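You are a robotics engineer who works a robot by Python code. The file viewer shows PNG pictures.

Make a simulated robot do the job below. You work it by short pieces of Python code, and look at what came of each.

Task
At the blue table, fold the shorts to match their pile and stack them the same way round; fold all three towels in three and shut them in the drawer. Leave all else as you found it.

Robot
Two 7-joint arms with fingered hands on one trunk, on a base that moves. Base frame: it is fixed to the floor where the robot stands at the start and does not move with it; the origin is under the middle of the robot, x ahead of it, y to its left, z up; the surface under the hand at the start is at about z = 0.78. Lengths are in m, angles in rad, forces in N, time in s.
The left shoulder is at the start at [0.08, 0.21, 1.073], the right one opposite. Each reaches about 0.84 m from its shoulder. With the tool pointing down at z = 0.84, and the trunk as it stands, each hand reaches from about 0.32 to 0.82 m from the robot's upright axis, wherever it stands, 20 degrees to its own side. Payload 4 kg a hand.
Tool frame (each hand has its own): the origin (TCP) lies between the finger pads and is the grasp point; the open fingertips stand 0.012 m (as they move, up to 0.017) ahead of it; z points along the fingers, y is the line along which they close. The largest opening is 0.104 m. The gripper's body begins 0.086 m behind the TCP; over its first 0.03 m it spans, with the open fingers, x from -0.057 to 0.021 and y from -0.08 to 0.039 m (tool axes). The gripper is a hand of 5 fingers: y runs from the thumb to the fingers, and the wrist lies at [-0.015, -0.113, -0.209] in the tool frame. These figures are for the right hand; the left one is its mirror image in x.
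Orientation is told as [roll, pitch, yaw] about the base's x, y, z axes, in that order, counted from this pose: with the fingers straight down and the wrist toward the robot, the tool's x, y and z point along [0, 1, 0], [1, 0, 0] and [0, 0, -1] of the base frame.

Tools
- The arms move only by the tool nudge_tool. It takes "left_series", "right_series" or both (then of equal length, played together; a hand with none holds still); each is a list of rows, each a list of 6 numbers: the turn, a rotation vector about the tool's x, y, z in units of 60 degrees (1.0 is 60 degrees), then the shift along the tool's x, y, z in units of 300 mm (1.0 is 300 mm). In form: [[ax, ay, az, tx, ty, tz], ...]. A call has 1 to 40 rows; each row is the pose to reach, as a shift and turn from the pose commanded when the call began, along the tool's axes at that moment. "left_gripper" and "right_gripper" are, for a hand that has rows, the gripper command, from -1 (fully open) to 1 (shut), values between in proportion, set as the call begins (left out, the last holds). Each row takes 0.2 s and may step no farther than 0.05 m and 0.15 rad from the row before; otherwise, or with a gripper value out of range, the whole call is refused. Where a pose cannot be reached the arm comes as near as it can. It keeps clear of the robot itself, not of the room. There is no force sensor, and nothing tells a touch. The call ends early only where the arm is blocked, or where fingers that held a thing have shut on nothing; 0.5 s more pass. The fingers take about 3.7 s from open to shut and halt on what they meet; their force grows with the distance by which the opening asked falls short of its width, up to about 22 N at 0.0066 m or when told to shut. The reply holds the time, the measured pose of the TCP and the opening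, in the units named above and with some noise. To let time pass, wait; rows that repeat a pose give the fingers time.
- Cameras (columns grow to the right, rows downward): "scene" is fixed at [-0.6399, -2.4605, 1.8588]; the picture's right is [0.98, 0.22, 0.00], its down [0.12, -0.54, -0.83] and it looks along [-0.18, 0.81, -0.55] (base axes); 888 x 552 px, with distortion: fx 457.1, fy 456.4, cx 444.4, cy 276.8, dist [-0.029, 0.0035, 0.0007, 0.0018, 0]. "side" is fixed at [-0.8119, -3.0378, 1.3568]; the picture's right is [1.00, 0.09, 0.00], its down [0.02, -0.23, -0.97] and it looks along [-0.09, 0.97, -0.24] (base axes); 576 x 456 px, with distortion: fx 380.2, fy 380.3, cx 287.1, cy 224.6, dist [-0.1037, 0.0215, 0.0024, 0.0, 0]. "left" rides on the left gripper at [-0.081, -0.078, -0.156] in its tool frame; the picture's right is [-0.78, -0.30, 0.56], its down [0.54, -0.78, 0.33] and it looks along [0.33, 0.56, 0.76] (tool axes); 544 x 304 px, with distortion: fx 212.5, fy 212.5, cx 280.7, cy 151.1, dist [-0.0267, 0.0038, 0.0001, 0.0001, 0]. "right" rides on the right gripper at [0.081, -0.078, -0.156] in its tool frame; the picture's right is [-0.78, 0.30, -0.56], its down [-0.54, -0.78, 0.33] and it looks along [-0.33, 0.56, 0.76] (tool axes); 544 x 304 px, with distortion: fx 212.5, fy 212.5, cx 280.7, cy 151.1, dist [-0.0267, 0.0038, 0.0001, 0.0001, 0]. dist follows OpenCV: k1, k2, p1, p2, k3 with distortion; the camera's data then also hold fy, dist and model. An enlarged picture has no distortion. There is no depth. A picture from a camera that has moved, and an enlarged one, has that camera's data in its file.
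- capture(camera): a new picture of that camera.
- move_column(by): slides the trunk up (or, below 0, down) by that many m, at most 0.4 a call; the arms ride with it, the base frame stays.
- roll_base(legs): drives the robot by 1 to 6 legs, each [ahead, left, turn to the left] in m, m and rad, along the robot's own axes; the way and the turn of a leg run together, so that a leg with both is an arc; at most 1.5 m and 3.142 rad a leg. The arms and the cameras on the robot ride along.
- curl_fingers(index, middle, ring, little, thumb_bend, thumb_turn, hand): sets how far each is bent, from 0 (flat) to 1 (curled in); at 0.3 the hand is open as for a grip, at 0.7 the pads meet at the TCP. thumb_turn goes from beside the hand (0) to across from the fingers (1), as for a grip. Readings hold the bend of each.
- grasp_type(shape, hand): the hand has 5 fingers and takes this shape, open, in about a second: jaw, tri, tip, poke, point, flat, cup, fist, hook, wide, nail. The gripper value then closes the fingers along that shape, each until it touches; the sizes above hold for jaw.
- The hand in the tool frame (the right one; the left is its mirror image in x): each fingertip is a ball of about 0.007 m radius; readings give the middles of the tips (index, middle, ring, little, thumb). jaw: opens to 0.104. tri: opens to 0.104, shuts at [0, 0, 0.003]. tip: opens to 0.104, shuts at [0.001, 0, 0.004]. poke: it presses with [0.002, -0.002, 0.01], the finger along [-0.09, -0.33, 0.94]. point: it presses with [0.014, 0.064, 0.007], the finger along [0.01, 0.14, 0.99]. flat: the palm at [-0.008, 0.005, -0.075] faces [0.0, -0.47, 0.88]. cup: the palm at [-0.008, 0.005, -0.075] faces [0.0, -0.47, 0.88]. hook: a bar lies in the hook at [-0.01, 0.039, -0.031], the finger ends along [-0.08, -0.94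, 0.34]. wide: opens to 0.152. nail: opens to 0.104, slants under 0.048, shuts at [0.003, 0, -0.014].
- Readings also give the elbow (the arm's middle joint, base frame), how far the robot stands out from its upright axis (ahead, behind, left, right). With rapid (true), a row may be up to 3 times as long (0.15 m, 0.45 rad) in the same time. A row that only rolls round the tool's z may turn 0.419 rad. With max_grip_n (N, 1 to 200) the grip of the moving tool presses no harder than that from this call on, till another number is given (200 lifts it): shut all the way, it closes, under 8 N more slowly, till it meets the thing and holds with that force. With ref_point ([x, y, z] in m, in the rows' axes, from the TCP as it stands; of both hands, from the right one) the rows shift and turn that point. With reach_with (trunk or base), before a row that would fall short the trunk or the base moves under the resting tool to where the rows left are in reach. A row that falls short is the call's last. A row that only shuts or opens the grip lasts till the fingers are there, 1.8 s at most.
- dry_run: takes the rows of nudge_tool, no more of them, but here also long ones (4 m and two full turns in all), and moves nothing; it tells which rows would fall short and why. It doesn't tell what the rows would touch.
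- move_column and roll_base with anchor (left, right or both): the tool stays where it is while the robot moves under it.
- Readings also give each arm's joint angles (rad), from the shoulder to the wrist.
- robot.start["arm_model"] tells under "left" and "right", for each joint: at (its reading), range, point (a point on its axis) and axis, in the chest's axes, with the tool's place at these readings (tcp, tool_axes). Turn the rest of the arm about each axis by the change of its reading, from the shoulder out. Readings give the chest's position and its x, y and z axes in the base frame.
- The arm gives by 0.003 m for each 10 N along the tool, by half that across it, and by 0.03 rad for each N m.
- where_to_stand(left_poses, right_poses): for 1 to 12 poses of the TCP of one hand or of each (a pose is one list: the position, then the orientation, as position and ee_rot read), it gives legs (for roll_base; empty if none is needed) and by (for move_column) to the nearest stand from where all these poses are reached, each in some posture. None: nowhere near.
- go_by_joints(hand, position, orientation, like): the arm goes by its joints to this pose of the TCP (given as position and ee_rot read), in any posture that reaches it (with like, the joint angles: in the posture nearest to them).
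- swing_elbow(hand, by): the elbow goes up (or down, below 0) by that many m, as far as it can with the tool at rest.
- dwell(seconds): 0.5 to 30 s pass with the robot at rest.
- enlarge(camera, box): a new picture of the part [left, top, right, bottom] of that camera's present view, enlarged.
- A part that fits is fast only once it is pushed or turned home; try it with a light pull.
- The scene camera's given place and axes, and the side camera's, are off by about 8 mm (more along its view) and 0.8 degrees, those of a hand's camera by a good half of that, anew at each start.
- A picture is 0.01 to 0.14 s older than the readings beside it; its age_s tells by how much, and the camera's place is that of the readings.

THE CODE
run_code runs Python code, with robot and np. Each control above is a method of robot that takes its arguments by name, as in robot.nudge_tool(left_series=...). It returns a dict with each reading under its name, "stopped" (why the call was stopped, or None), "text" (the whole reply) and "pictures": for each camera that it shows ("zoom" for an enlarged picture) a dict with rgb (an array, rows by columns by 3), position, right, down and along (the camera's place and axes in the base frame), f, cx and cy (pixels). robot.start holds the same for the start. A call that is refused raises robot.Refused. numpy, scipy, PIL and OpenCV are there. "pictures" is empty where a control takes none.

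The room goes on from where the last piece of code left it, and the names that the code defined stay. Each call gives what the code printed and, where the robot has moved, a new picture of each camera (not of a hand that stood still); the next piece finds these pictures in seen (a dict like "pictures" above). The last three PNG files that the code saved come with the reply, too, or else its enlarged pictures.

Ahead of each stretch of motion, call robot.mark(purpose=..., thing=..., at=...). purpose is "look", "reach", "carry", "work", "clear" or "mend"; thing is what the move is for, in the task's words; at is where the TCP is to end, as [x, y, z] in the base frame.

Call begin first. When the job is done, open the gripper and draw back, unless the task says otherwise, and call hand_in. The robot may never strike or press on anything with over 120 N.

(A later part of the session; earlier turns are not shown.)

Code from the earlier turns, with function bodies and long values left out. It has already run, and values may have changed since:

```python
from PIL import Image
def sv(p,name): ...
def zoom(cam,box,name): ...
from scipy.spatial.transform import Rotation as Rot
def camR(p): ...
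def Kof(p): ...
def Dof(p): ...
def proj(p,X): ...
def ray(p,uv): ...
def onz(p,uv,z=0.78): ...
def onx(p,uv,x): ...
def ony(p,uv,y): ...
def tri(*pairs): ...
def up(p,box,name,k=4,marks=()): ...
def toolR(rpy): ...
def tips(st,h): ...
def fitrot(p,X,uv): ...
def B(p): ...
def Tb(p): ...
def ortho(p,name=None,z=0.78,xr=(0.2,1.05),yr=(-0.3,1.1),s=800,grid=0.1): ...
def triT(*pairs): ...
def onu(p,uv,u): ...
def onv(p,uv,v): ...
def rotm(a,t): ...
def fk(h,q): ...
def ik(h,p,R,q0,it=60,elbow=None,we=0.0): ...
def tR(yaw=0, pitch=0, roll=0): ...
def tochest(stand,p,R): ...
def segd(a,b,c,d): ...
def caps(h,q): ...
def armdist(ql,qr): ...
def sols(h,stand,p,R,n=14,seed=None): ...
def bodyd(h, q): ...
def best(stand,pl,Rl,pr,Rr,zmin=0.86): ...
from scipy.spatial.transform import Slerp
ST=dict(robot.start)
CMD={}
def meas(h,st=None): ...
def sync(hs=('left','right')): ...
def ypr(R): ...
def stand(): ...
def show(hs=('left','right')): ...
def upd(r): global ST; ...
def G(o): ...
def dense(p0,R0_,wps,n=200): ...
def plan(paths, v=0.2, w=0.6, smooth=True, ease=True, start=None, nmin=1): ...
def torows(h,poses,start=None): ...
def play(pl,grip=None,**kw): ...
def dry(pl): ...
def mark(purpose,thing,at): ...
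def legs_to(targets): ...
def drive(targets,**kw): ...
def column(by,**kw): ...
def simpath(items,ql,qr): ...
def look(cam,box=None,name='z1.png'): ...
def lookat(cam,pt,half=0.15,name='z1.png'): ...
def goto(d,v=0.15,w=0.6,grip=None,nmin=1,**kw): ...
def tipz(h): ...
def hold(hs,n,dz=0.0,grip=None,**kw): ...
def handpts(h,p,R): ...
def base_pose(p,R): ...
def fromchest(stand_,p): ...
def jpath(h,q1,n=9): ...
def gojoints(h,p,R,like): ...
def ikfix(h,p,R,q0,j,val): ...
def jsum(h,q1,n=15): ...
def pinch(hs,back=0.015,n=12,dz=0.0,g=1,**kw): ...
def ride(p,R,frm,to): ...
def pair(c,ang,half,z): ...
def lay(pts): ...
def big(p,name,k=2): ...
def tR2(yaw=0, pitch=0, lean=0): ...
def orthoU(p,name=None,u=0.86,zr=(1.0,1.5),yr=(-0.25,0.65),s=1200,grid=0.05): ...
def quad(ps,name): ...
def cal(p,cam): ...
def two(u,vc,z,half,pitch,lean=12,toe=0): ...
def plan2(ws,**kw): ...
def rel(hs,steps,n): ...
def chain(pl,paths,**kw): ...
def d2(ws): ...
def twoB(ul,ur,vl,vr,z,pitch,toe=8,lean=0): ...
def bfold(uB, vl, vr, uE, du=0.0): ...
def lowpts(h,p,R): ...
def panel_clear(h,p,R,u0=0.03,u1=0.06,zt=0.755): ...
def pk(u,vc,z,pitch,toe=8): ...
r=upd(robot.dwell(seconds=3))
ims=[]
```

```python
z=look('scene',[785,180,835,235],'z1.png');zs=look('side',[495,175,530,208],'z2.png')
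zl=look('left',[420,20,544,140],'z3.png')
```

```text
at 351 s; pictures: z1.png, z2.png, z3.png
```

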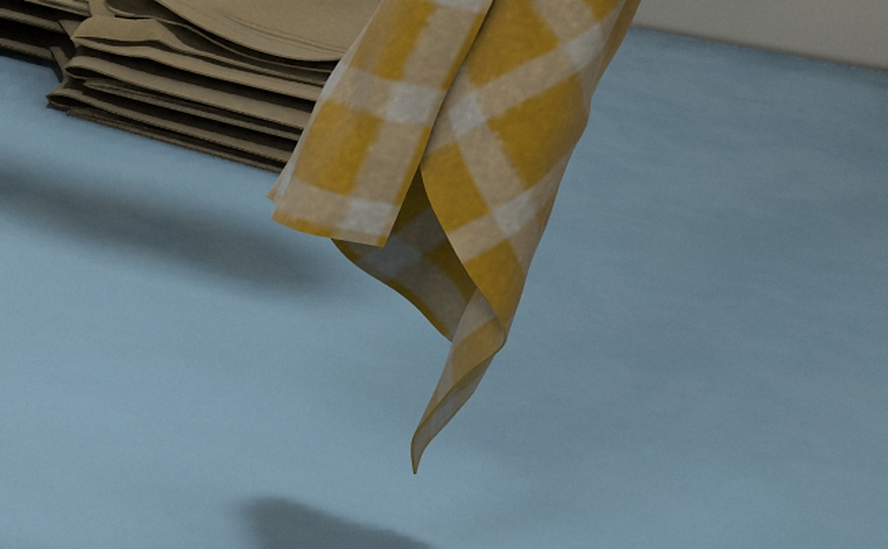

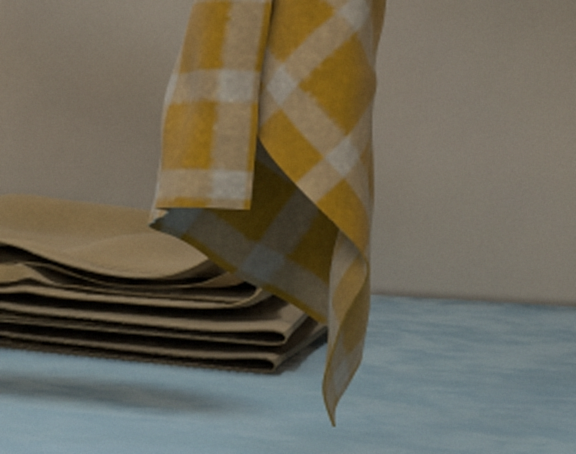

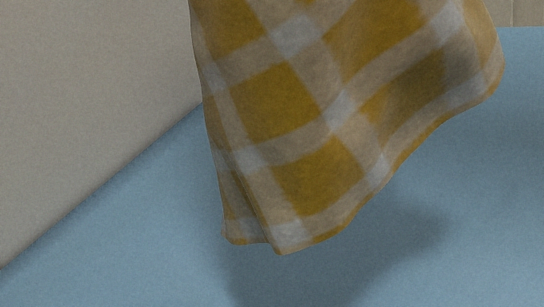

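```python
print('C3',triT((z,(415,473)),(zs,(335,427))),triT((z,(415,473)),(zl,(228,243))),triT((zs,(335,427)),(zl,(228,243))))
print('C1',triT((z,(383,246)),(zs,(249,208))))
print('leftfold',triT((z,(268,195)),(zs,(151,224))),triT((z,(268,195)),(zl,(497,90))))
print('fold2',triT((z,(452,342)),(zs,(329,327))),triT((z,(452,342)),(zl,(283,254))))
print('rightfold',triT((z,(505,345)),(zs,(368,265))))
print('rightfold2',triT((z,(421,165)),(zs,(260,138))))
print('thumb check',proj(zs,B(Tb(tips(ST,'left'))[4])))
```

```text
C3 (array([0.673, 0.096, 0.83 ]), array([0.0005, 0.0005])) (array([0.691, 0.132, 0.827]), array([0.0164, 0.0164])) (array([0.687, 0.137, 0.833]), array([0.0149, 0.0149]))
C1 (array([0.613, 0.045, 0.956]), array([0.0011, 0.0011]))
leftfold (array([0.574, 0.164, 0.929]), array([0.0003, 0.0003])) (array([0.567, 0.072, 0.961]), array([0.0013, 0.0013]))
fold2 (array([0.669, 0.152, 0.878]), array([0.0015, 0.0015])) (array([0.655, 0.142, 0.871]), array([0.0172, 0.0172]))
rightfold (array([0.669, 0.01 , 0.934]), array([0.0013, 0.0013]))
rightfold2 (array([0.614, 0.058, 0.993]), array([0.001, 0.001]))
thumb check [ -50.89524155 -141.4150345 ]
at 351 s; pictures: none, as the robot has not moved
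```

```python
R1=(np.array([0.475,0.19,1.595]),tR(-0.8,54,0));L1=(np.array([0.525,0.36,1.0]),tR(0,0,-100))
pl=plan({'left':[((0.50,0.42,1.075),tR(-5,11,-50)),L1],'right':[((0.547,0.14,1.52),tR(-0.8,51,0)),R1]},v=0.11,w=0.65)
t=dry(pl);print(len(pl['left']),t[:200])
ql=np.array(ST['left_joint angles']);qr=np.array(ST['right_joint angles'])
idx=list(range(2,len(pl['left']),3))+[-1]
items=[(stand(),*pl['left'][i],*pl['right'][i]) for i in idx]
items.append((stand(),np.array([0.527,0.195,1.012]),tR(0,0,-105),*R1))
simpath(items,ql,qr)
```

```text
15 every row is in reach
left fingertips at the last pose, as now bent (base frame): [[0.648, 0.129, 1.007], [0.647, 0.126, 0.99], [0.648, 0.127, 0.973], [0.653, 0.135, 0.956], [0.59, 0.152, 1.001]]
righ
[0.49 0.42 1.11] [0.59 0.11 1.47] err 0.000 0.000 arm 0.262 body 0.222 elz 1.06 1.23 [ 0.6  0.3 -0.5  1.9  0.6 -1.3 -0. ] [-0.1  1.2 -0.1  1.7 -0.1 -1.4  0.1]
[0.5  0.42 1.09] [0.56 0.13 1.5 ] err 0.000 0.000 arm 0.297 body 0.226 elz 1.07 1.25 [ 0.6  0.4 -0.4  1.7  1.  -1.3 -0.1] [-0.1  1.3 -0.1  1.7 -0.2 -1.5  0.1]
[0.5  0.41 1.06] [0.53 0.15 1.54] err 0.000 0.000 arm 0.293 body 0.227 elz 1.07 1.28 [ 0.6  0.4 -0.3  1.4  1.3 -1.3 -0.2] [-0.2  1.4 -0.2  1.7 -0.2 -1.6  0.2]
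[0.52 0.39 1.03] [0.5  0.17 1.57] err 0.000 0.000 arm 0.288 body 0.226 elz 1.07 1.31 [ 0.5  0.4 -0.3  1.   1.7 -1.2 -0.3] [-0.3  1.5 -0.2  1.7 -0.3 -1.7  0.2]
[0.52 0.36 1.  ] [0.48 0.19 1.6 ] err 0.000 0.000 arm 0.282 body 0.230 elz 1.07 1.34 [ 0.4  0.5 -0.2  0.6  2.  -1.3 -0.5] [-0.3  1.6 -0.3  1.7 -0.3 -1.8  0.2]
[0.52 0.36 1.  ] [0.48 0.19 1.6 ] err 0.000 0.000 arm 0.282 body 0.230 elz 1.07 1.34 [ 0.4  0.5 -0.2  0.6  2.  -1.3 -0.5] [-0.3  1.6 -0.3  1.7 -0.3 -1.8  0.2]
[0.53 0.2  1.01] [0.48 0.19 1.6 ] err 0.000 0.000 arm 0.277 body 0.203 elz 1.07 1.34 [-0.1  0.4 -0.2  0.6  2.4 -1.  -0.7] [-0.3  1.6 -0.3  1.7 -0.3 -1.8  0.2]
at 351 s; pictures: scene, side
```

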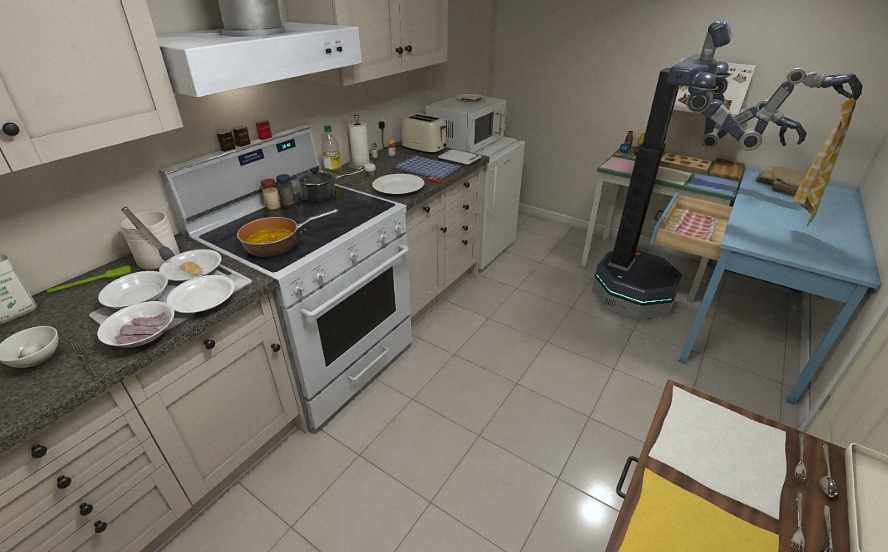

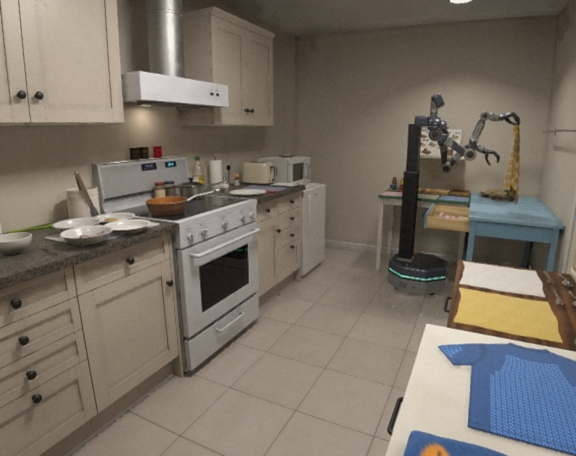

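```python
def soft(h,p1,R1,n,start=None):
    p0,R0=(start or CMD)[h]
    s=(1-np.cos(np.pi*np.arange(1,n+1)/n))/2
    sl=Slerp([0,1],Rot.from_matrix([R0,R1]))
    return [(p0+(np.array(p1)-p0)*x,sl(x).as_matrix()) for x in s]
R1=(np.array([0.467,0.19,1.595]),tR(-0.8,54,0));L1=(np.array([0.518,0.35,1.005]),tR(0,0,-100))
pl=plan({'left':[((0.50,0.42,1.075),tR(-5,11,-50)),L1]},v=0.11,w=0.65)
n=len(pl['left']);pl['right']=soft('right',*R1,n)
t=dry(pl);print(n,t[:30])
if t.startswith('every'):
    mark('reach','yellow towel',(0.518,0.35,1.005))
    r=play(pl,grip={'left':G(0.06)});show()
    r=upd(robot.dwell(seconds=1.5))
z=look('scene',[745,130,845,215],'z1.png');zs=look('side',[470,140,530,195],'z2.png')
pL=look('left',None,'z3.png')
```

```text
15 every row is in reach
left fin
left [0.5181 0.3504 1.0056] [   0.1   -0.1 -100. ] err [0.1 0.4 0.6] open 0.0576 elbow [0.129 0.494 1.068] q [ 0.34  0.39 -0.16  0.74  1.96 -1.25 -0.43]
right [0.4673 0.1901 1.5951] [-0.4 53.8 -0.4] err [0.3 0.1 0.1] open 0.0 elbow [0.327 0.132 1.348] q [-0.33  1.62 -0.26  1.73 -0.34 -1.83  0.18]
stand [-0.038  0.252 -0.04   1.353] t 355.0 stopped None
at 357 s; pictures: scene, right, left, side, z1.png, z2.png, z3.png
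```

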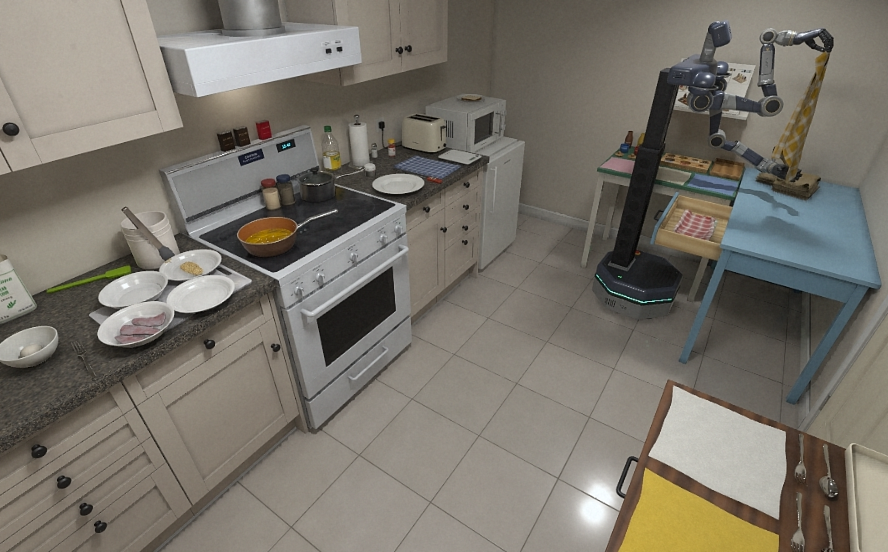

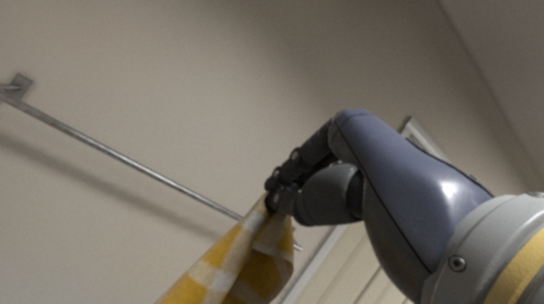

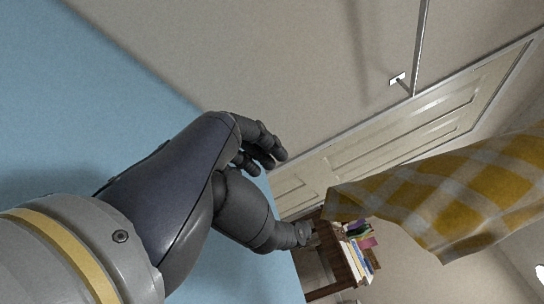

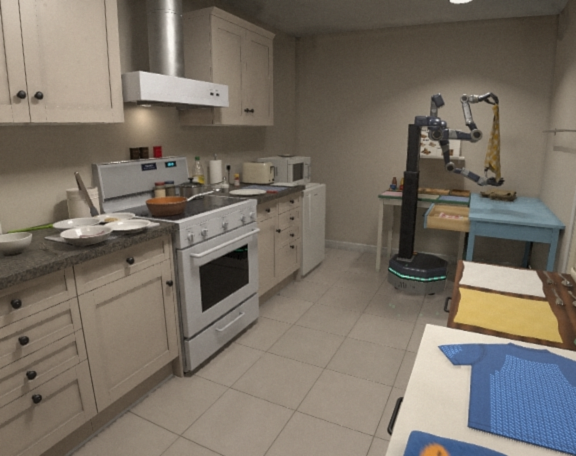

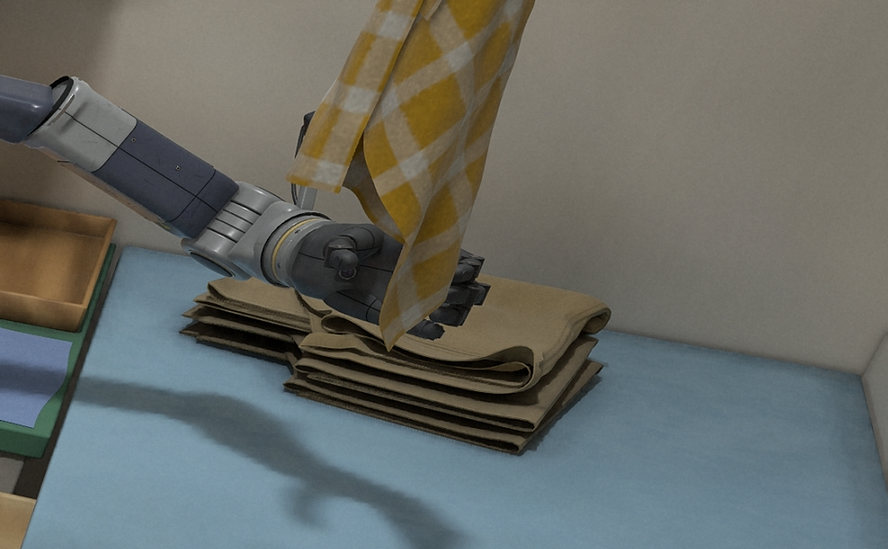

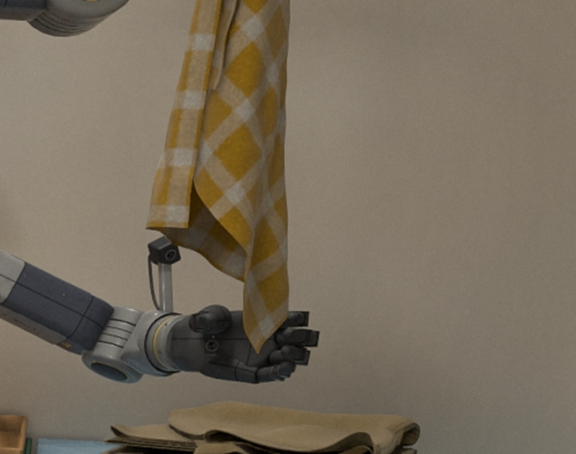

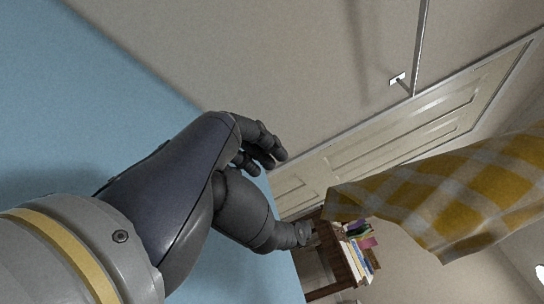

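```python
z=look('scene',[775,150,810,190],'z1.png');zs=look('side',[482,160,508,186],'z2.png')
zl=look('left',[300,160,440,260],'z3.png')
T=Tb(tips(ST,'left'));print(T.round(3))
print(proj(z,B(T[[0,1,4]])).round(0),proj(zs,B(T[[0,1,4]])).round(0))
```

```text
[[0.555 0.348 1.012]
 [0.555 0.345 0.995]
 [0.555 0.346 0.978]
 [0.557 0.355 0.961]
 [0.48  0.348 1.007]]
[[490. 295.]
 [468. 339.]
 [253. 268.]] [[375. 298.]
 [370. 329.]
 [218. 300.]]
at 357 s; pictures: z1.png, z2.png, z3.png
```

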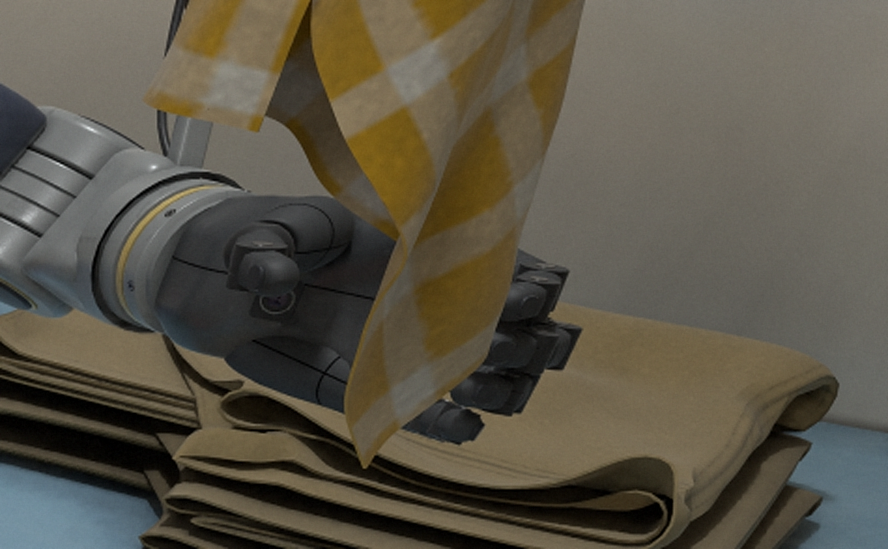

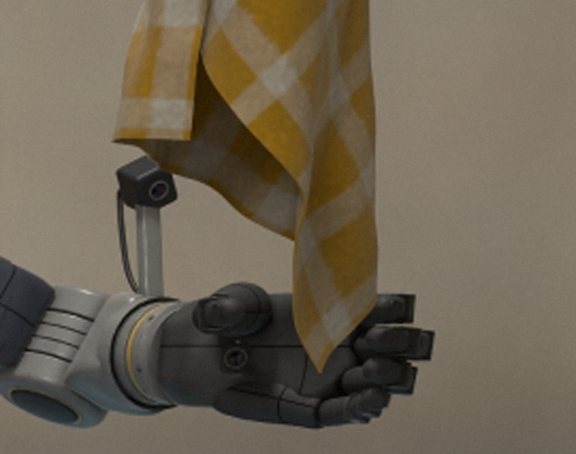

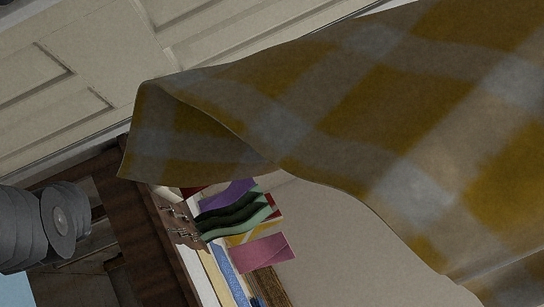

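```python
oz=np.array([28,6]);os_=np.array([4,13])
def t3(a,b,c=None):
    A=(z,tuple(np.array(a)-oz));Bb=(zs,tuple(np.array(b)-os_))
    out=[triT(A,Bb)]
    if c is not None: out+= [triT(A,(zl,c)),triT(A,Bb,(zl,c))]
    return out
print('C3',t3((366,468),(319,373),(117,176)))
print('fold2',t3((487,362),(376,305),(140,83)))
print('long1',t3((347,400),(296,335)))
print('rightfold',t3((400,235),(301,190)))
print('sq1',t3((385,415),(325,340),(150,137)))
print('hem3',t3((330,195),(262,225),(278,168)))
```

```text
C3 [(array([0.52 , 0.174, 0.995]), array([0.0019, 0.0019])), (array([0.523, 0.194, 0.991]), array([0.0037, 0.0037])), (array([0.523, 0.194, 0.991]), array([0.0043, 0.0017, 0.0033]))]
fold2 [(array([0.544, 0.214, 1.028]), array([0.0017, 0.0017])), (array([0.547, 0.235, 1.024]), array([0.0036, 0.0036])), (array([0.547, 0.234, 1.025]), array([0.0041, 0.0012, 0.0031]))]
long1 [(array([0.508, 0.192, 1.012]), array([0.0023, 0.0023]))]
rightfold [(array([0.498, 0.123, 1.094]), array([0.0027, 0.0027]))]
sq1 [(array([0.521, 0.188, 1.011]), array([0.0027, 0.0027])), (array([0.526, 0.205, 1.011]), array([0.0092, 0.0092])), (array([0.526, 0.206, 1.011]), array([0.0083, 0.0018, 0.0101]))]
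hem3 [(array([0.485, 0.269, 1.063]), array([0.0055, 0.0055])), (array([0.482, 0.283, 1.06 ]), array([0.0026, 0.0026])), (array([0.486, 0.274, 1.062]), array([0.0057, 0.0053, 0.0004]))]
at 357 s; pictures: none, as the robot has not moved
```

```python
Rl=tR(-9,0,-100)
pl=plan({'left':[((0.528,0.275,1.009),tR(-5,0,-100)),((0.526,0.203,1.018),Rl)]},v=0.09)
t=dry(pl);print(len(pl['left']),t[:200])
if t.startswith('every'):
    mark('reach','yellow towel',(0.526,0.203,1.018))
    r=play(pl);show()
z=look('scene',[775,155,815,195],'z1.png');zs=look('side',[482,162,508,188],'z2.png')
zl=look('left',[230,120,400,260],'z3.png')
```

```text
10 every row is in reach
left fingertips at the last pose, as now bent (base frame): [[0.595, -0.025, 1.025], [0.593, -0.027, 1.008], [0.594, -0.027, 0.991], [0.6, -0.02, 0.974], [0.53, 0.013, 1.019]]
left [0.5266 0.2031 1.0185] [-9.000e+00 -1.000e-01 -1.003e+02] err [0.6 0.1 0.5] open 0.0576 elbow [0.168 0.462 1.081] q [-0.01  0.5  -0.2   0.62  2.13 -1.09 -0.5 ]
right [0.4671 0.1896 1.5952] [-0.5 53.8 -0.3] err [ 0.1 -0.4  0.2] open 0.0 elbow [0.327 0.132 1.348] q [-0.33  1.62 -0.26  1.73 -0.34 -1.83  0.18]
stand [-0.038  0.252 -0.04   1.353] t 359.4 stopped None
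at 359 s; pictures: scene, left, side, z1.png, z2.png, z3.png
```

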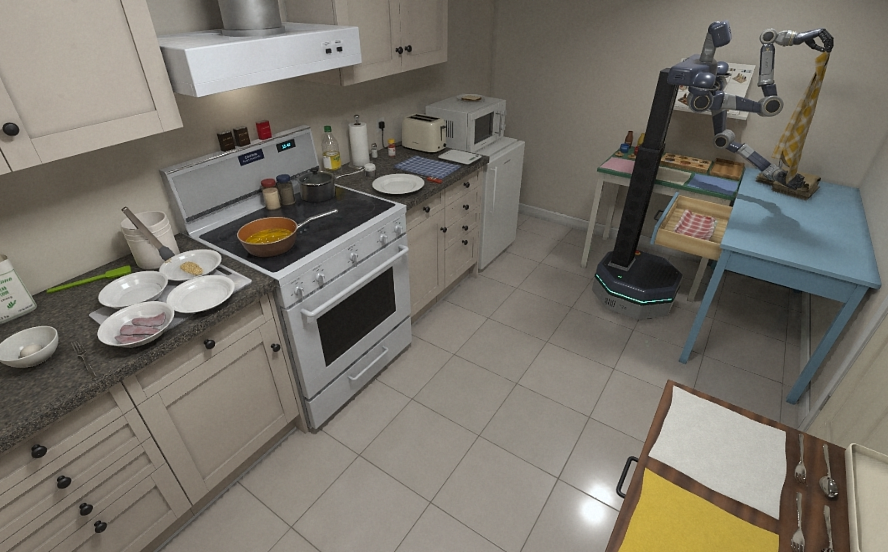

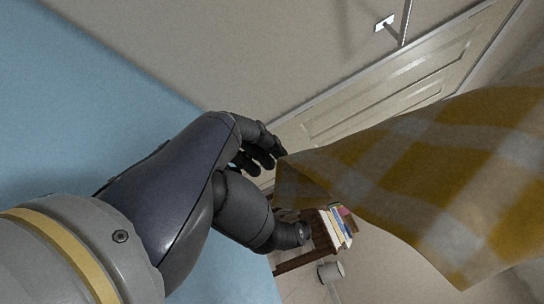

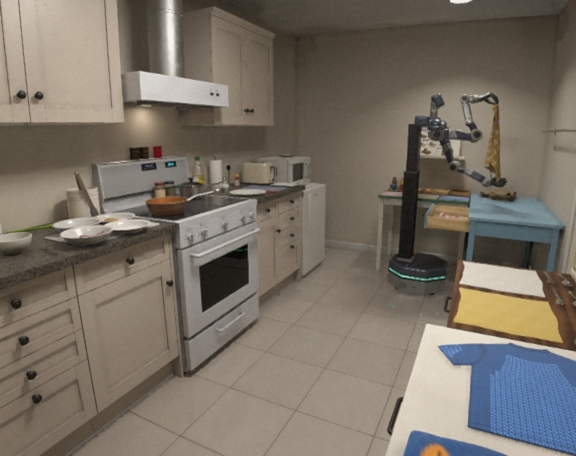

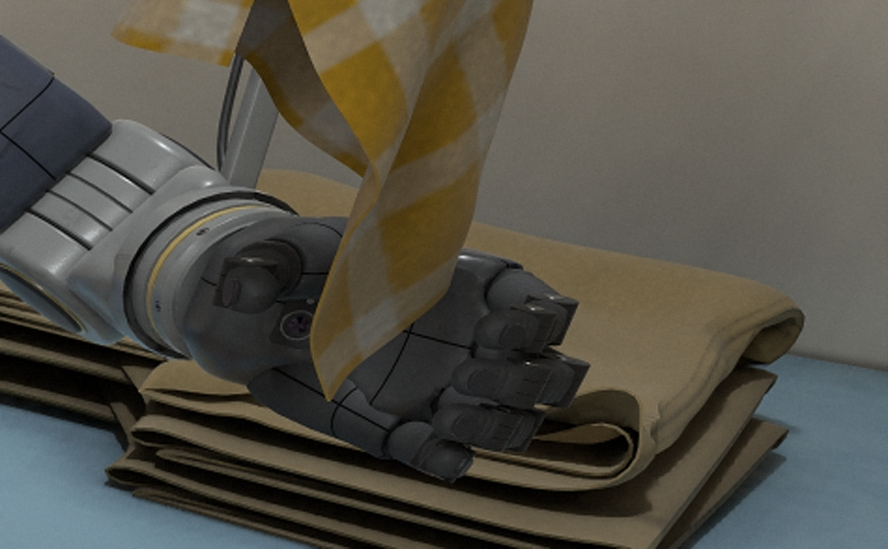

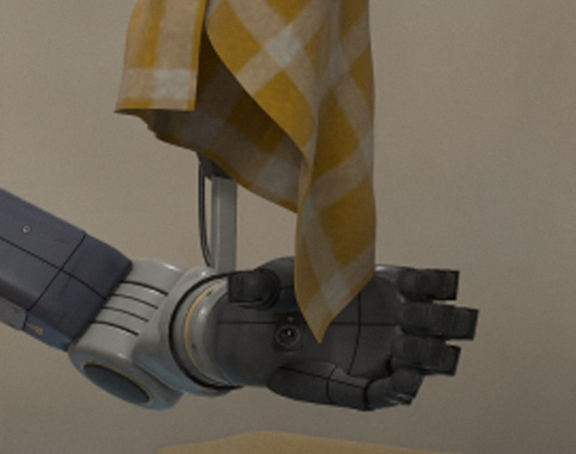

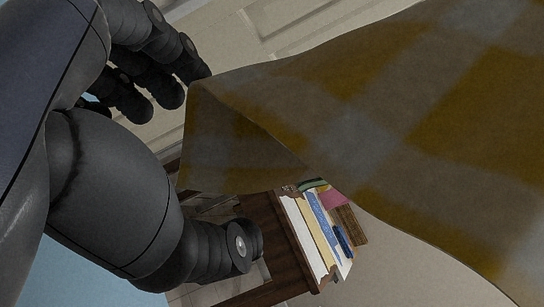

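```python
T=Tb(tips(ST,'left'));print(T.round(3))
a=proj(z,B(T[[0,1,4]]));b=proj(zs,B(T[[0,1,4]]));c=proj(zl,B(T[[0,1,4]]));print(a.round(0),b.round(0),c.round(0))
oz=np.mean([np.array([495,333])-a[0],np.array([475,378])-a[1],np.array([250,292])-a[2]],0);os_=np.mean([np.array([418,284])-b[0],np.array([414,320])-b[1],np.array([246,288])-b[2]],0);print(oz,os_)
print('C3',t3((332,402),(319,342),(178,188)))
print('fold2',t3((448,293),(374,274),(192,82)))
print('sq1',t3((368,322),(331,297),(208,143)))
```

```text
[[0.563 0.195 1.025]
 [0.562 0.192 1.008]
 [0.562 0.192 0.991]
 [0.566 0.201 0.974]
 [0.489 0.207 1.02 ]]
[[486. 325.]
 [462. 370.]
 [241. 285.]] [[411. 274.]
 [404. 306.]
 [248. 274.]] [[201.  79.]
 [174. 100.]
 [250. 248.]]
[10.37842385  7.63607718] [ 5.03784011 12.83371936]
C3 [(array([0.522, 0.174, 0.996]), array([0.0011, 0.0011])), (array([0.525, 0.185, 0.993]), array([0.0006, 0.0006])), (array([0.524, 0.186, 0.993]), array([0.0013, 0.0021, 0.0012]))]
fold2 [(array([0.546, 0.219, 1.028]), array([0.0009, 0.0009])), (array([0.548, 0.227, 1.027]), array([0.0018, 0.0018])), (array([0.547, 0.228, 1.027]), array([0.0016, 0.0019, 0.0025]))]
sq1 [(array([0.526, 0.209, 1.016]), array([0.0003, 0.0003])), (array([0.529, 0.207, 1.018]), array([0.003, 0.003])), (array([0.528, 0.208, 1.018]), array([0.0018, 0.0025, 0.0043]))]
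at 359 s; pictures: none, as the robot has not moved
```

```python
pl=plan({'left':[((0.5255,0.198,1.018),Rl)]},nmin=11,ease=False)
r=play(pl,grip={'left':1});show()
z=look('scene',[775,155,815,195],'z1.png');zs=look('side',[482,162,508,188],'z2.png')
zl=look('left',[230,120,400,260],'z3.png')
```

```text
left [0.5258 0.1991 1.018 ] [-9.000e+00 -1.000e-01 -1.003e+02] err [ 0.3  1.1 -0. ] open 0.0 elbow [0.168 0.461 1.081] q [-0.02  0.5  -0.2   0.62  2.13 -1.08 -0.51]
right [0.4671 0.1896 1.5952] [-0.5 53.8 -0.3] err [ 0.1 -0.4  0.2] open 0.0 elbow [0.327 0.132 1.348] q [-0.33  1.62 -0.26  1.73 -0.34 -1.83  0.18]
stand [-0.038  0.252 -0.04   1.353] t 364.5 stopped None
at 365 s; pictures: scene, left, side, z1.png, z2.png, z3.png
```

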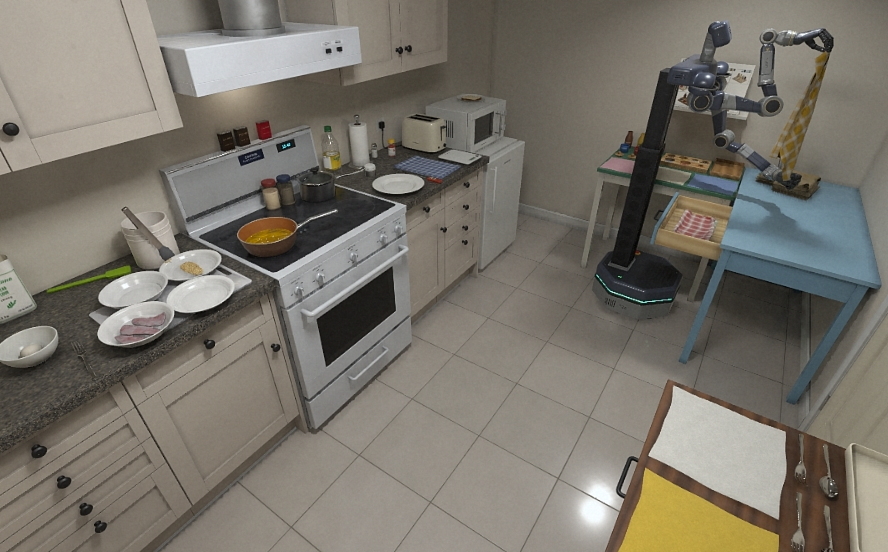

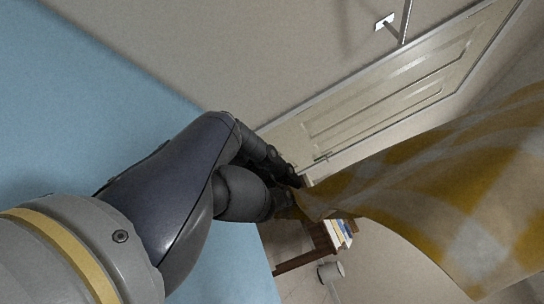

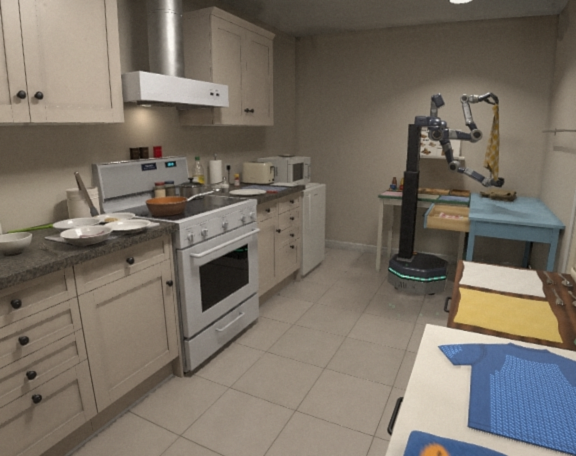

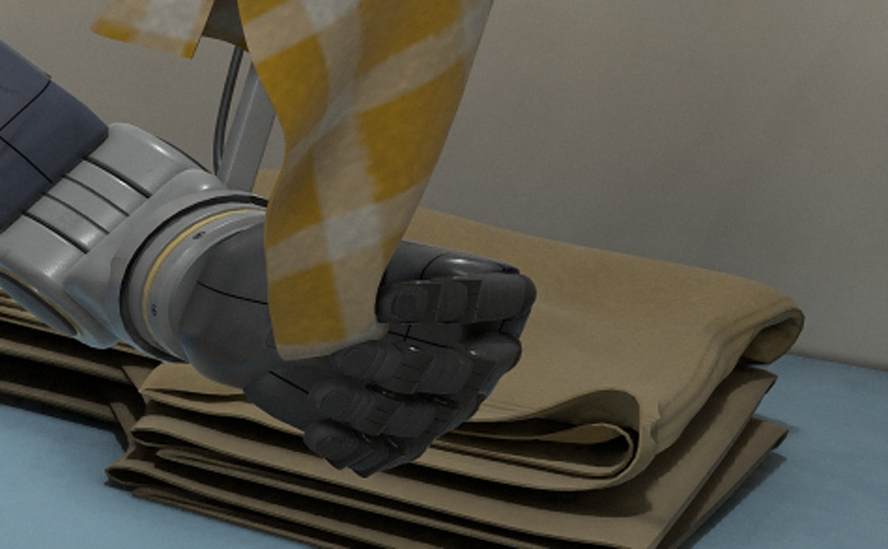

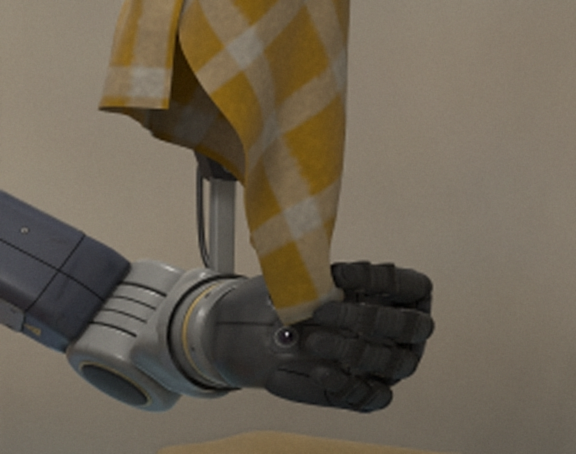

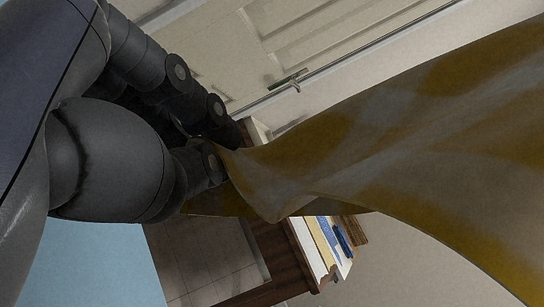

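```python
def arc(th,uc,vc,zc,d,du=0.0):
    s,c=np.sin(np.radians(th)),np.cos(np.radians(th))
    return np.array([uc+du,vc+d/2*s,zc-d/2*c]),np.array([uc-du,vc-d/2*s,zc+d/2*c])
wl=[];wr=[]
for th,uc,du,d,Rl_,Rr_ in [(20,0.499,0.022,0.572,tR(-7,5,-82),tR(0,53,0)),(45,0.503,0.014,0.568,tR(-5,18,-58),tR(0,51,0)),(70,0.507,0.006,0.566,tR(-2,33,-34),tR(0,48,0)),(90,0.51,0,0.566,tR(0,45,-15),tR(0,46,0))]:
    a,b=arc(th,uc,0.19,1.308,d,du);wl.append((a,Rl_));wr.append((b,Rr_))
pl=plan({'left':wl,'right':wr},v=0.13)
print([round(np.linalg.norm(a[0]-b[0]),3) for a,b in zip(pl['left'],pl['right'])])
t=dry(pl);print(len(pl['left']),t[:200])
ql=np.array(ST['left_joint angles']);qr=np.array(ST['right_joint angles'])
idx=list(range(2,len(pl['left']),3))+[-1]
items=[(stand(),*pl['left'][i],*pl['right'][i]) for i in idx]
S1=stand()[:3]+(1.183,)
for u,zz,pt in [(0.51,1.138,45),(0.485,1.09,45),(0.55,1.02,42),(0.65,0.92,40),(0.73,0.825,38)]:
    items.append((S1,np.array([u,0.473,zz]),tR(0,pt,-15),np.array([u,-0.093,zz]),tR(0,pt,0)))
simpath(items,ql,qr)
```

```text
[np.float64(0.579), np.float64(0.576), np.float64(0.574), np.float64(0.573), np.float64(0.574), np.float64(0.573), np.float64(0.572), np.float64(0.57), np.float64(0.569), np.float64(0.568), np.float64(0.568), np.float64(0.568), np.float64(0.568), np.float64(0.568), np.float64(0.565), np.float64(0.564), np.float64(0.564), np.float64(0.566), np.float64(0.566)]
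19 every row is in reach
left fingertips at the last pose, as now bent (base frame): [[0.648, 0.244, 1.309], [0.657, 0.261, 1.304], [0.662, 0.277, 1.302], [0.664, 0.295, 1.309], [0.647, 0.254, 1.302]]
ri
[0.52 0.25 1.03] [0.47 0.13 1.59] err 0.000 0.000 arm 0.292 body 0.221 elz 1.07 1.34 [ 0.2  0.4 -0.3  0.9  1.9 -1.  -0.4] [-0.2  1.6 -0.1  1.8 -0.2 -1.8  0.1]
[0.52 0.32 1.05] [0.48 0.06 1.56] err 0.000 0.000 arm 0.299 body 0.225 elz 1.07 1.31 [ 0.4  0.4 -0.4  1.2  1.6 -1.1 -0.3] [-0.1  1.5  0.1  1.9 -0.1 -1.8 -0.1]
[0.52 0.38 1.1 ] [ 0.49 -0.    1.52] err 0.000 0.000 arm 0.300 body 0.230 elz 1.07 1.27 [ 0.6  0.4 -0.4  1.4  1.4 -1.2 -0.2] [ 0.   1.4  0.2  2.   0.1 -1.8 -0.2]
[0.52 0.43 1.15] [ 0.49 -0.05  1.46] err 0.000 0.000 arm 0.300 body 0.235 elz 1.07 1.23 [ 0.7  0.4 -0.4  1.7  1.2 -1.2 -0.2] [ 0.1  1.2  0.4  2.   0.2 -1.7 -0.3]
[0.51 0.46 1.22] [ 0.5  -0.08  1.39] err 0.000 0.000 arm 0.300 body 0.245 elz 1.08 1.17 [ 0.7  0.5 -0.4  1.9  1.  -1.2 -0.1] [ 0.1  1.   0.5  2.   0.3 -1.6 -0.4]
[0.51 0.47 1.3 ] [ 0.51 -0.09  1.32] err 0.000 0.000 arm 0.300 body 0.246 elz 1.09 1.12 [ 0.7  0.6 -0.4  2.1  0.7 -1.2  0.1] [ 0.1  0.7  0.6  2.   0.4 -1.5 -0.5]
[0.51 0.47 1.31] [ 0.51 -0.09  1.31] err 0.000 0.000 arm 0.300 body 0.245 elz 1.10 1.11 [ 0.7  0.6 -0.4  2.1  0.6 -1.2  0.1] [ 0.1  0.7  0.6  2.   0.5 -1.4 -0.5]
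[0.51 0.47 1.14] [ 0.51 -0.09  1.14] err 0.000 0.000 arm 0.300 body 0.245 elz 0.93 0.95 [ 0.7  0.6 -0.4  2.1  0.6 -1.2  0.1] [ 0.1  0.7  0.6  2.   0.4 -1.4 -0.5]
[0.48 0.47 1.09] [ 0.48 -0.09  1.09] err 0.000 0.000 arm 0.300 body 0.214 elz 0.90 0.91 [ 0.7  0.4 -0.4  2.2  0.6 -1.1 -0. ] [ 0.1  0.5  0.6  2.1  0.6 -1.3 -0.6]
[0.55 0.47 1.02] [ 0.55 -0.09  1.02] err 0.000 0.000 arm 0.300 body 0.228 elz 0.90 0.91 [ 0.7  0.4 -0.5  1.9  0.6 -0.9 -0.1] [-0.   0.5  0.6  1.8  0.5 -1.1 -0.7]
[0.65 0.47 0.92] [ 0.65 -0.09  0.92] err 0.000 0.000 arm 0.300 body 0.249 elz 0.91 0.92 [ 0.6  0.5 -0.5  1.3  0.8 -0.5 -0.3] [ 0.   0.6  0.6  1.3  0.6 -0.7 -0.9]
[0.73 0.47 0.82] [ 0.73 -0.09  0.82] err 0.000 0.000 arm 0.300 body 0.270 elz 0.96 0.96 [ 0.4  0.8 -0.6  0.6  1.8 -0.2 -1.3] [ 0.1  0.8  0.5  0.6  1.  -0.4 -1.5]
at 365 s; pictures: scene, side
```

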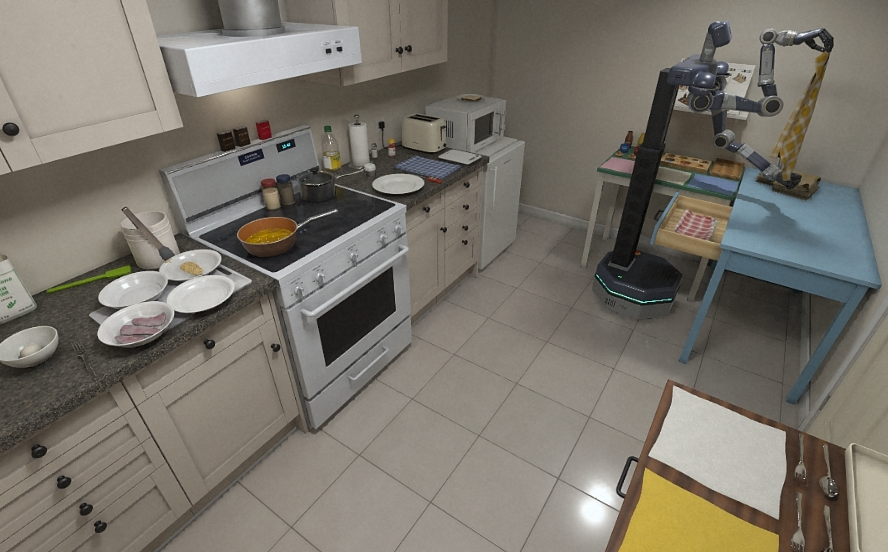

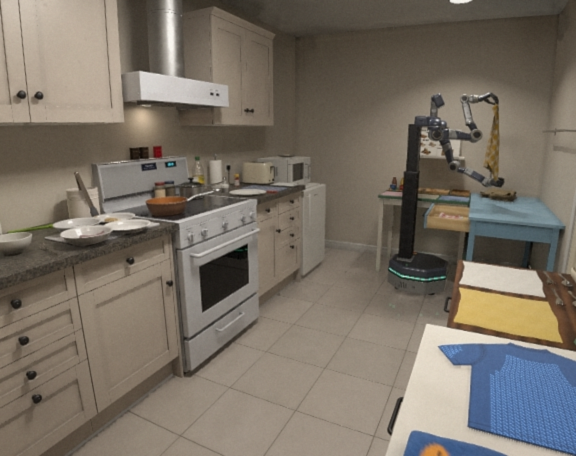

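```python
mark('work','yellow towel',(0.51,0.19,1.308))
r=play(pl);show()
z=look('scene',[745,85,875,225],'z1.png');zs=look('side',[460,115,550,205],'z2.png')
pL=look('left',None,None);pR=look('right',None,None);quad([pL,pR],'z3.png')
```

```text
left [0.5096 0.4734 1.3078] [ -0.2  44.8 -15.1] err [-0.4  0.4 -0.2] open 0.0 elbow [0.162 0.554 1.096] q [ 0.62  0.6  -0.34  2.11  0.61 -1.21  0.09]
right [ 0.5095 -0.0937  1.3084] [ 0.  46.1 -0.3] err [-0.5 -0.7  0.4] open 0.0 elbow [0.221 0.032 1.113] q [ 0.1   0.7   0.55  2.05  0.45 -1.43 -0.52]
stand [-0.038  0.252 -0.04   1.353] t 369.6 stopped None
tile 544 304
at 370 s; pictures: scene, right, left, side, z1.png, z2.png, z3.png
```

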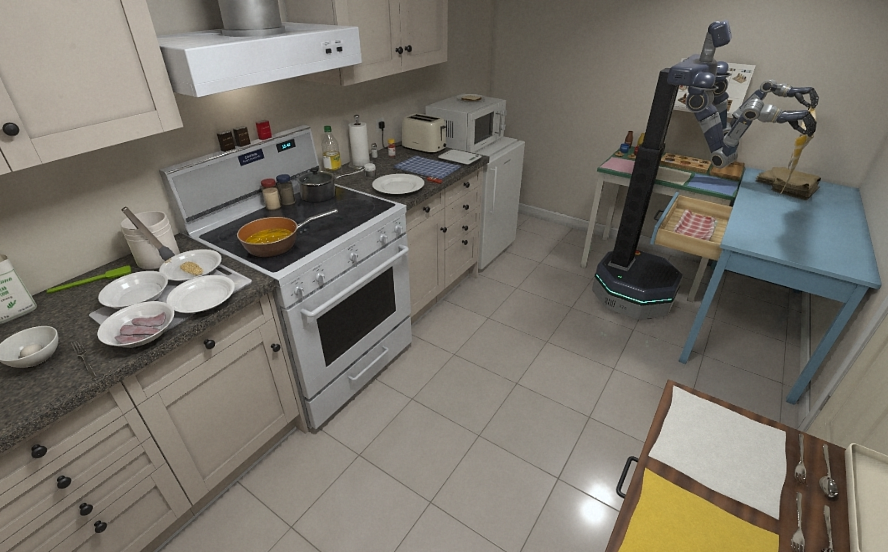

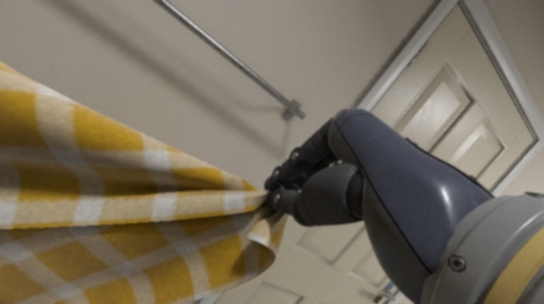

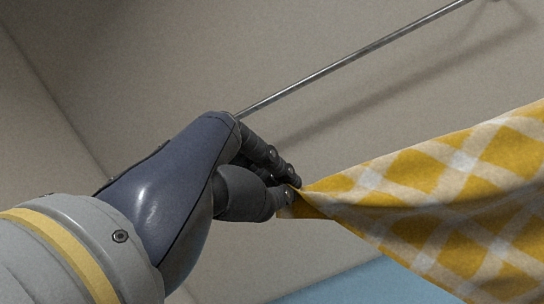

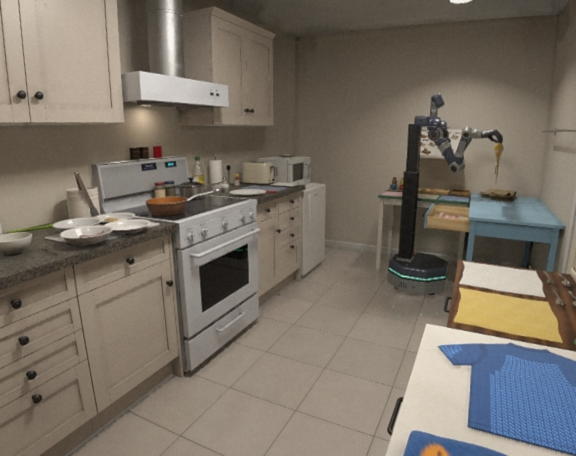

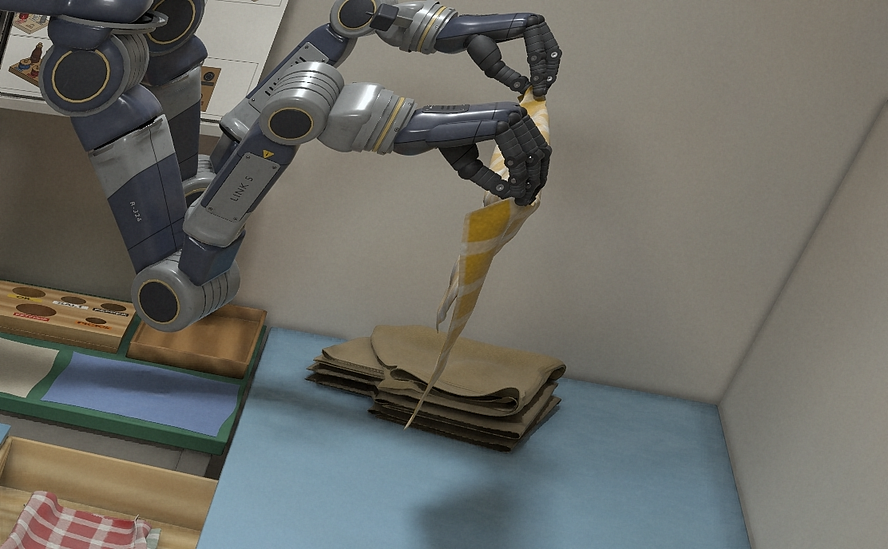

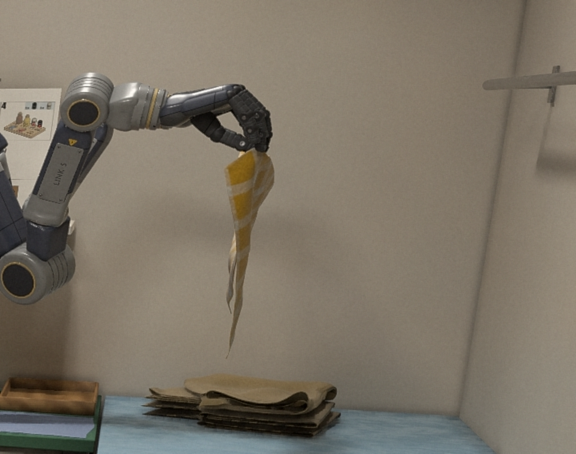

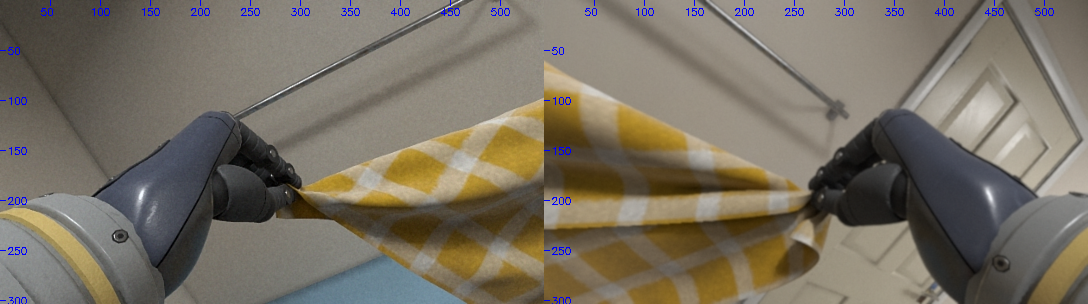

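```python
z=look('scene',[780,130,815,195],'z1.png');zs=look('side',[482,140,514,190],'z2.png')
```

```text
at 370 s; pictures: z1.png, z2.png
```

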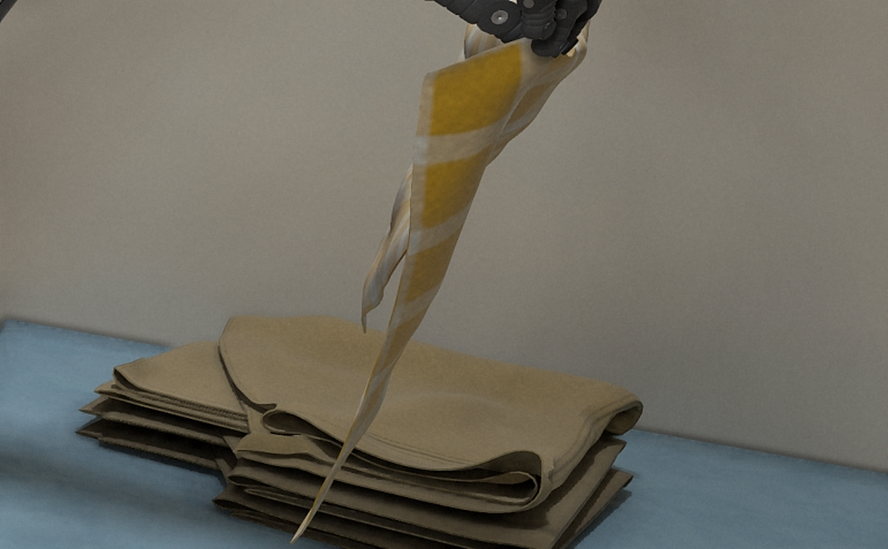

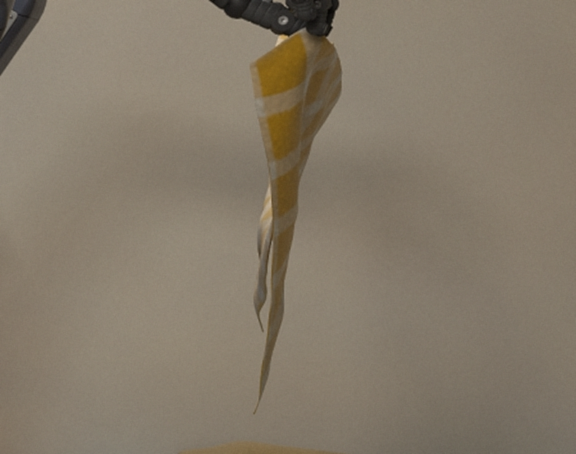

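```python
print('C1',triT((z,(364,332)),(zs,(262,331))),'C2',triT((z,(292,543)),(zs,(254,413))))
S0=stand();S1=S0[:3]+(S0[3]-0.16,)
st={h:(CMD[h][0]-[0,0,0.16],CMD[h][1]) for h in CMD}
wl=[];wr=[]
for u,zz,pt,vr_ in [(0.475,1.115,44,-0.093),(0.53,1.055,41,-0.093),(0.61,0.975,35,-0.092),(0.675,0.91,28,-0.09)]:
    wl.append(((u,0.473,zz),tR(0,pt,-12)));wr.append(((u,vr_,zz),tR(0,pt,0)))
wl.append(((0.695,0.473,0.885),tR(0,25,-10)));wr.append(((0.725,-0.08,0.835),tR(0,22,0)))
pl=plan({'left':wl,'right':wr},v=0.13,start=st)
ql=np.array(ST['left_joint angles']);qr=np.array(ST['right_joint angles'])
idx=list(range(2,len(pl['left']),3))+[-1]
simpath([(S1,*pl['left'][i],*pl['right'][i]) for i in idx],ql,qr)
```

```text
C1 (array([0.517, 0.325, 1.023]), array([0.0013, 0.0013])) C2 (array([0.506, 0.047, 0.981]), array([0.0009, 0.0009]))
[0.48 0.47 1.1 ] [ 0.48 -0.09  1.1 ] err 0.000 0.000 arm 0.300 body 0.210 elz 0.91 0.93 [ 0.7  0.4 -0.4  2.2  0.5 -1.2  0. ] [ 0.1  0.5  0.6  2.1  0.5 -1.4 -0.6]
[0.54 0.47 1.05] [ 0.54 -0.09  1.05] err 0.000 0.000 arm 0.300 body 0.226 elz 0.91 0.92 [ 0.6  0.4 -0.4  2.   0.5 -1.  -0. ] [ 0.   0.5  0.6  1.9  0.5 -1.2 -0.6]
[0.59 0.47 1.  ] [ 0.59 -0.09  1.  ] err 0.000 0.000 arm 0.300 body 0.238 elz 0.92 0.93 [ 0.5  0.4 -0.4  1.7  0.5 -0.9 -0.1] [ 0.   0.5  0.6  1.6  0.4 -1.  -0.7]
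[0.65 0.47 0.94] [ 0.64 -0.09  0.94] err 0.000 0.000 arm 0.300 body 0.252 elz 0.93 0.94 [ 0.5  0.6 -0.5  1.4  0.5 -0.7 -0.1] [ 0.   0.6  0.5  1.3  0.4 -0.9 -0.7]
[0.68 0.47 0.9 ] [ 0.69 -0.09  0.89] err 0.000 0.000 arm 0.300 body 0.263 elz 0.95 0.97 [ 0.4  0.7 -0.5  1.1  0.5 -0.6 -0.1] [ 0.1  0.8  0.5  1.   0.3 -0.8 -0.7]
[0.7  0.47 0.89] [ 0.72 -0.08  0.84] err 0.000 0.000 arm 0.300 body 0.265 elz 0.96 1.00 [ 0.4  0.7 -0.5  1.   0.5 -0.6 -0. ] [ 0.1  0.9  0.5  0.6  0.3 -0.6 -0.8]
[0.7  0.47 0.89] [ 0.72 -0.08  0.84] err 0.000 0.000 arm 0.300 body 0.265 elz 0.96 1.00 [ 0.4  0.7 -0.5  1.   0.5 -0.6 -0. ] [ 0.1  0.9  0.5  0.6  0.3 -0.6 -0.8]
at 370 s; pictures: none, as the robot has not moved
```

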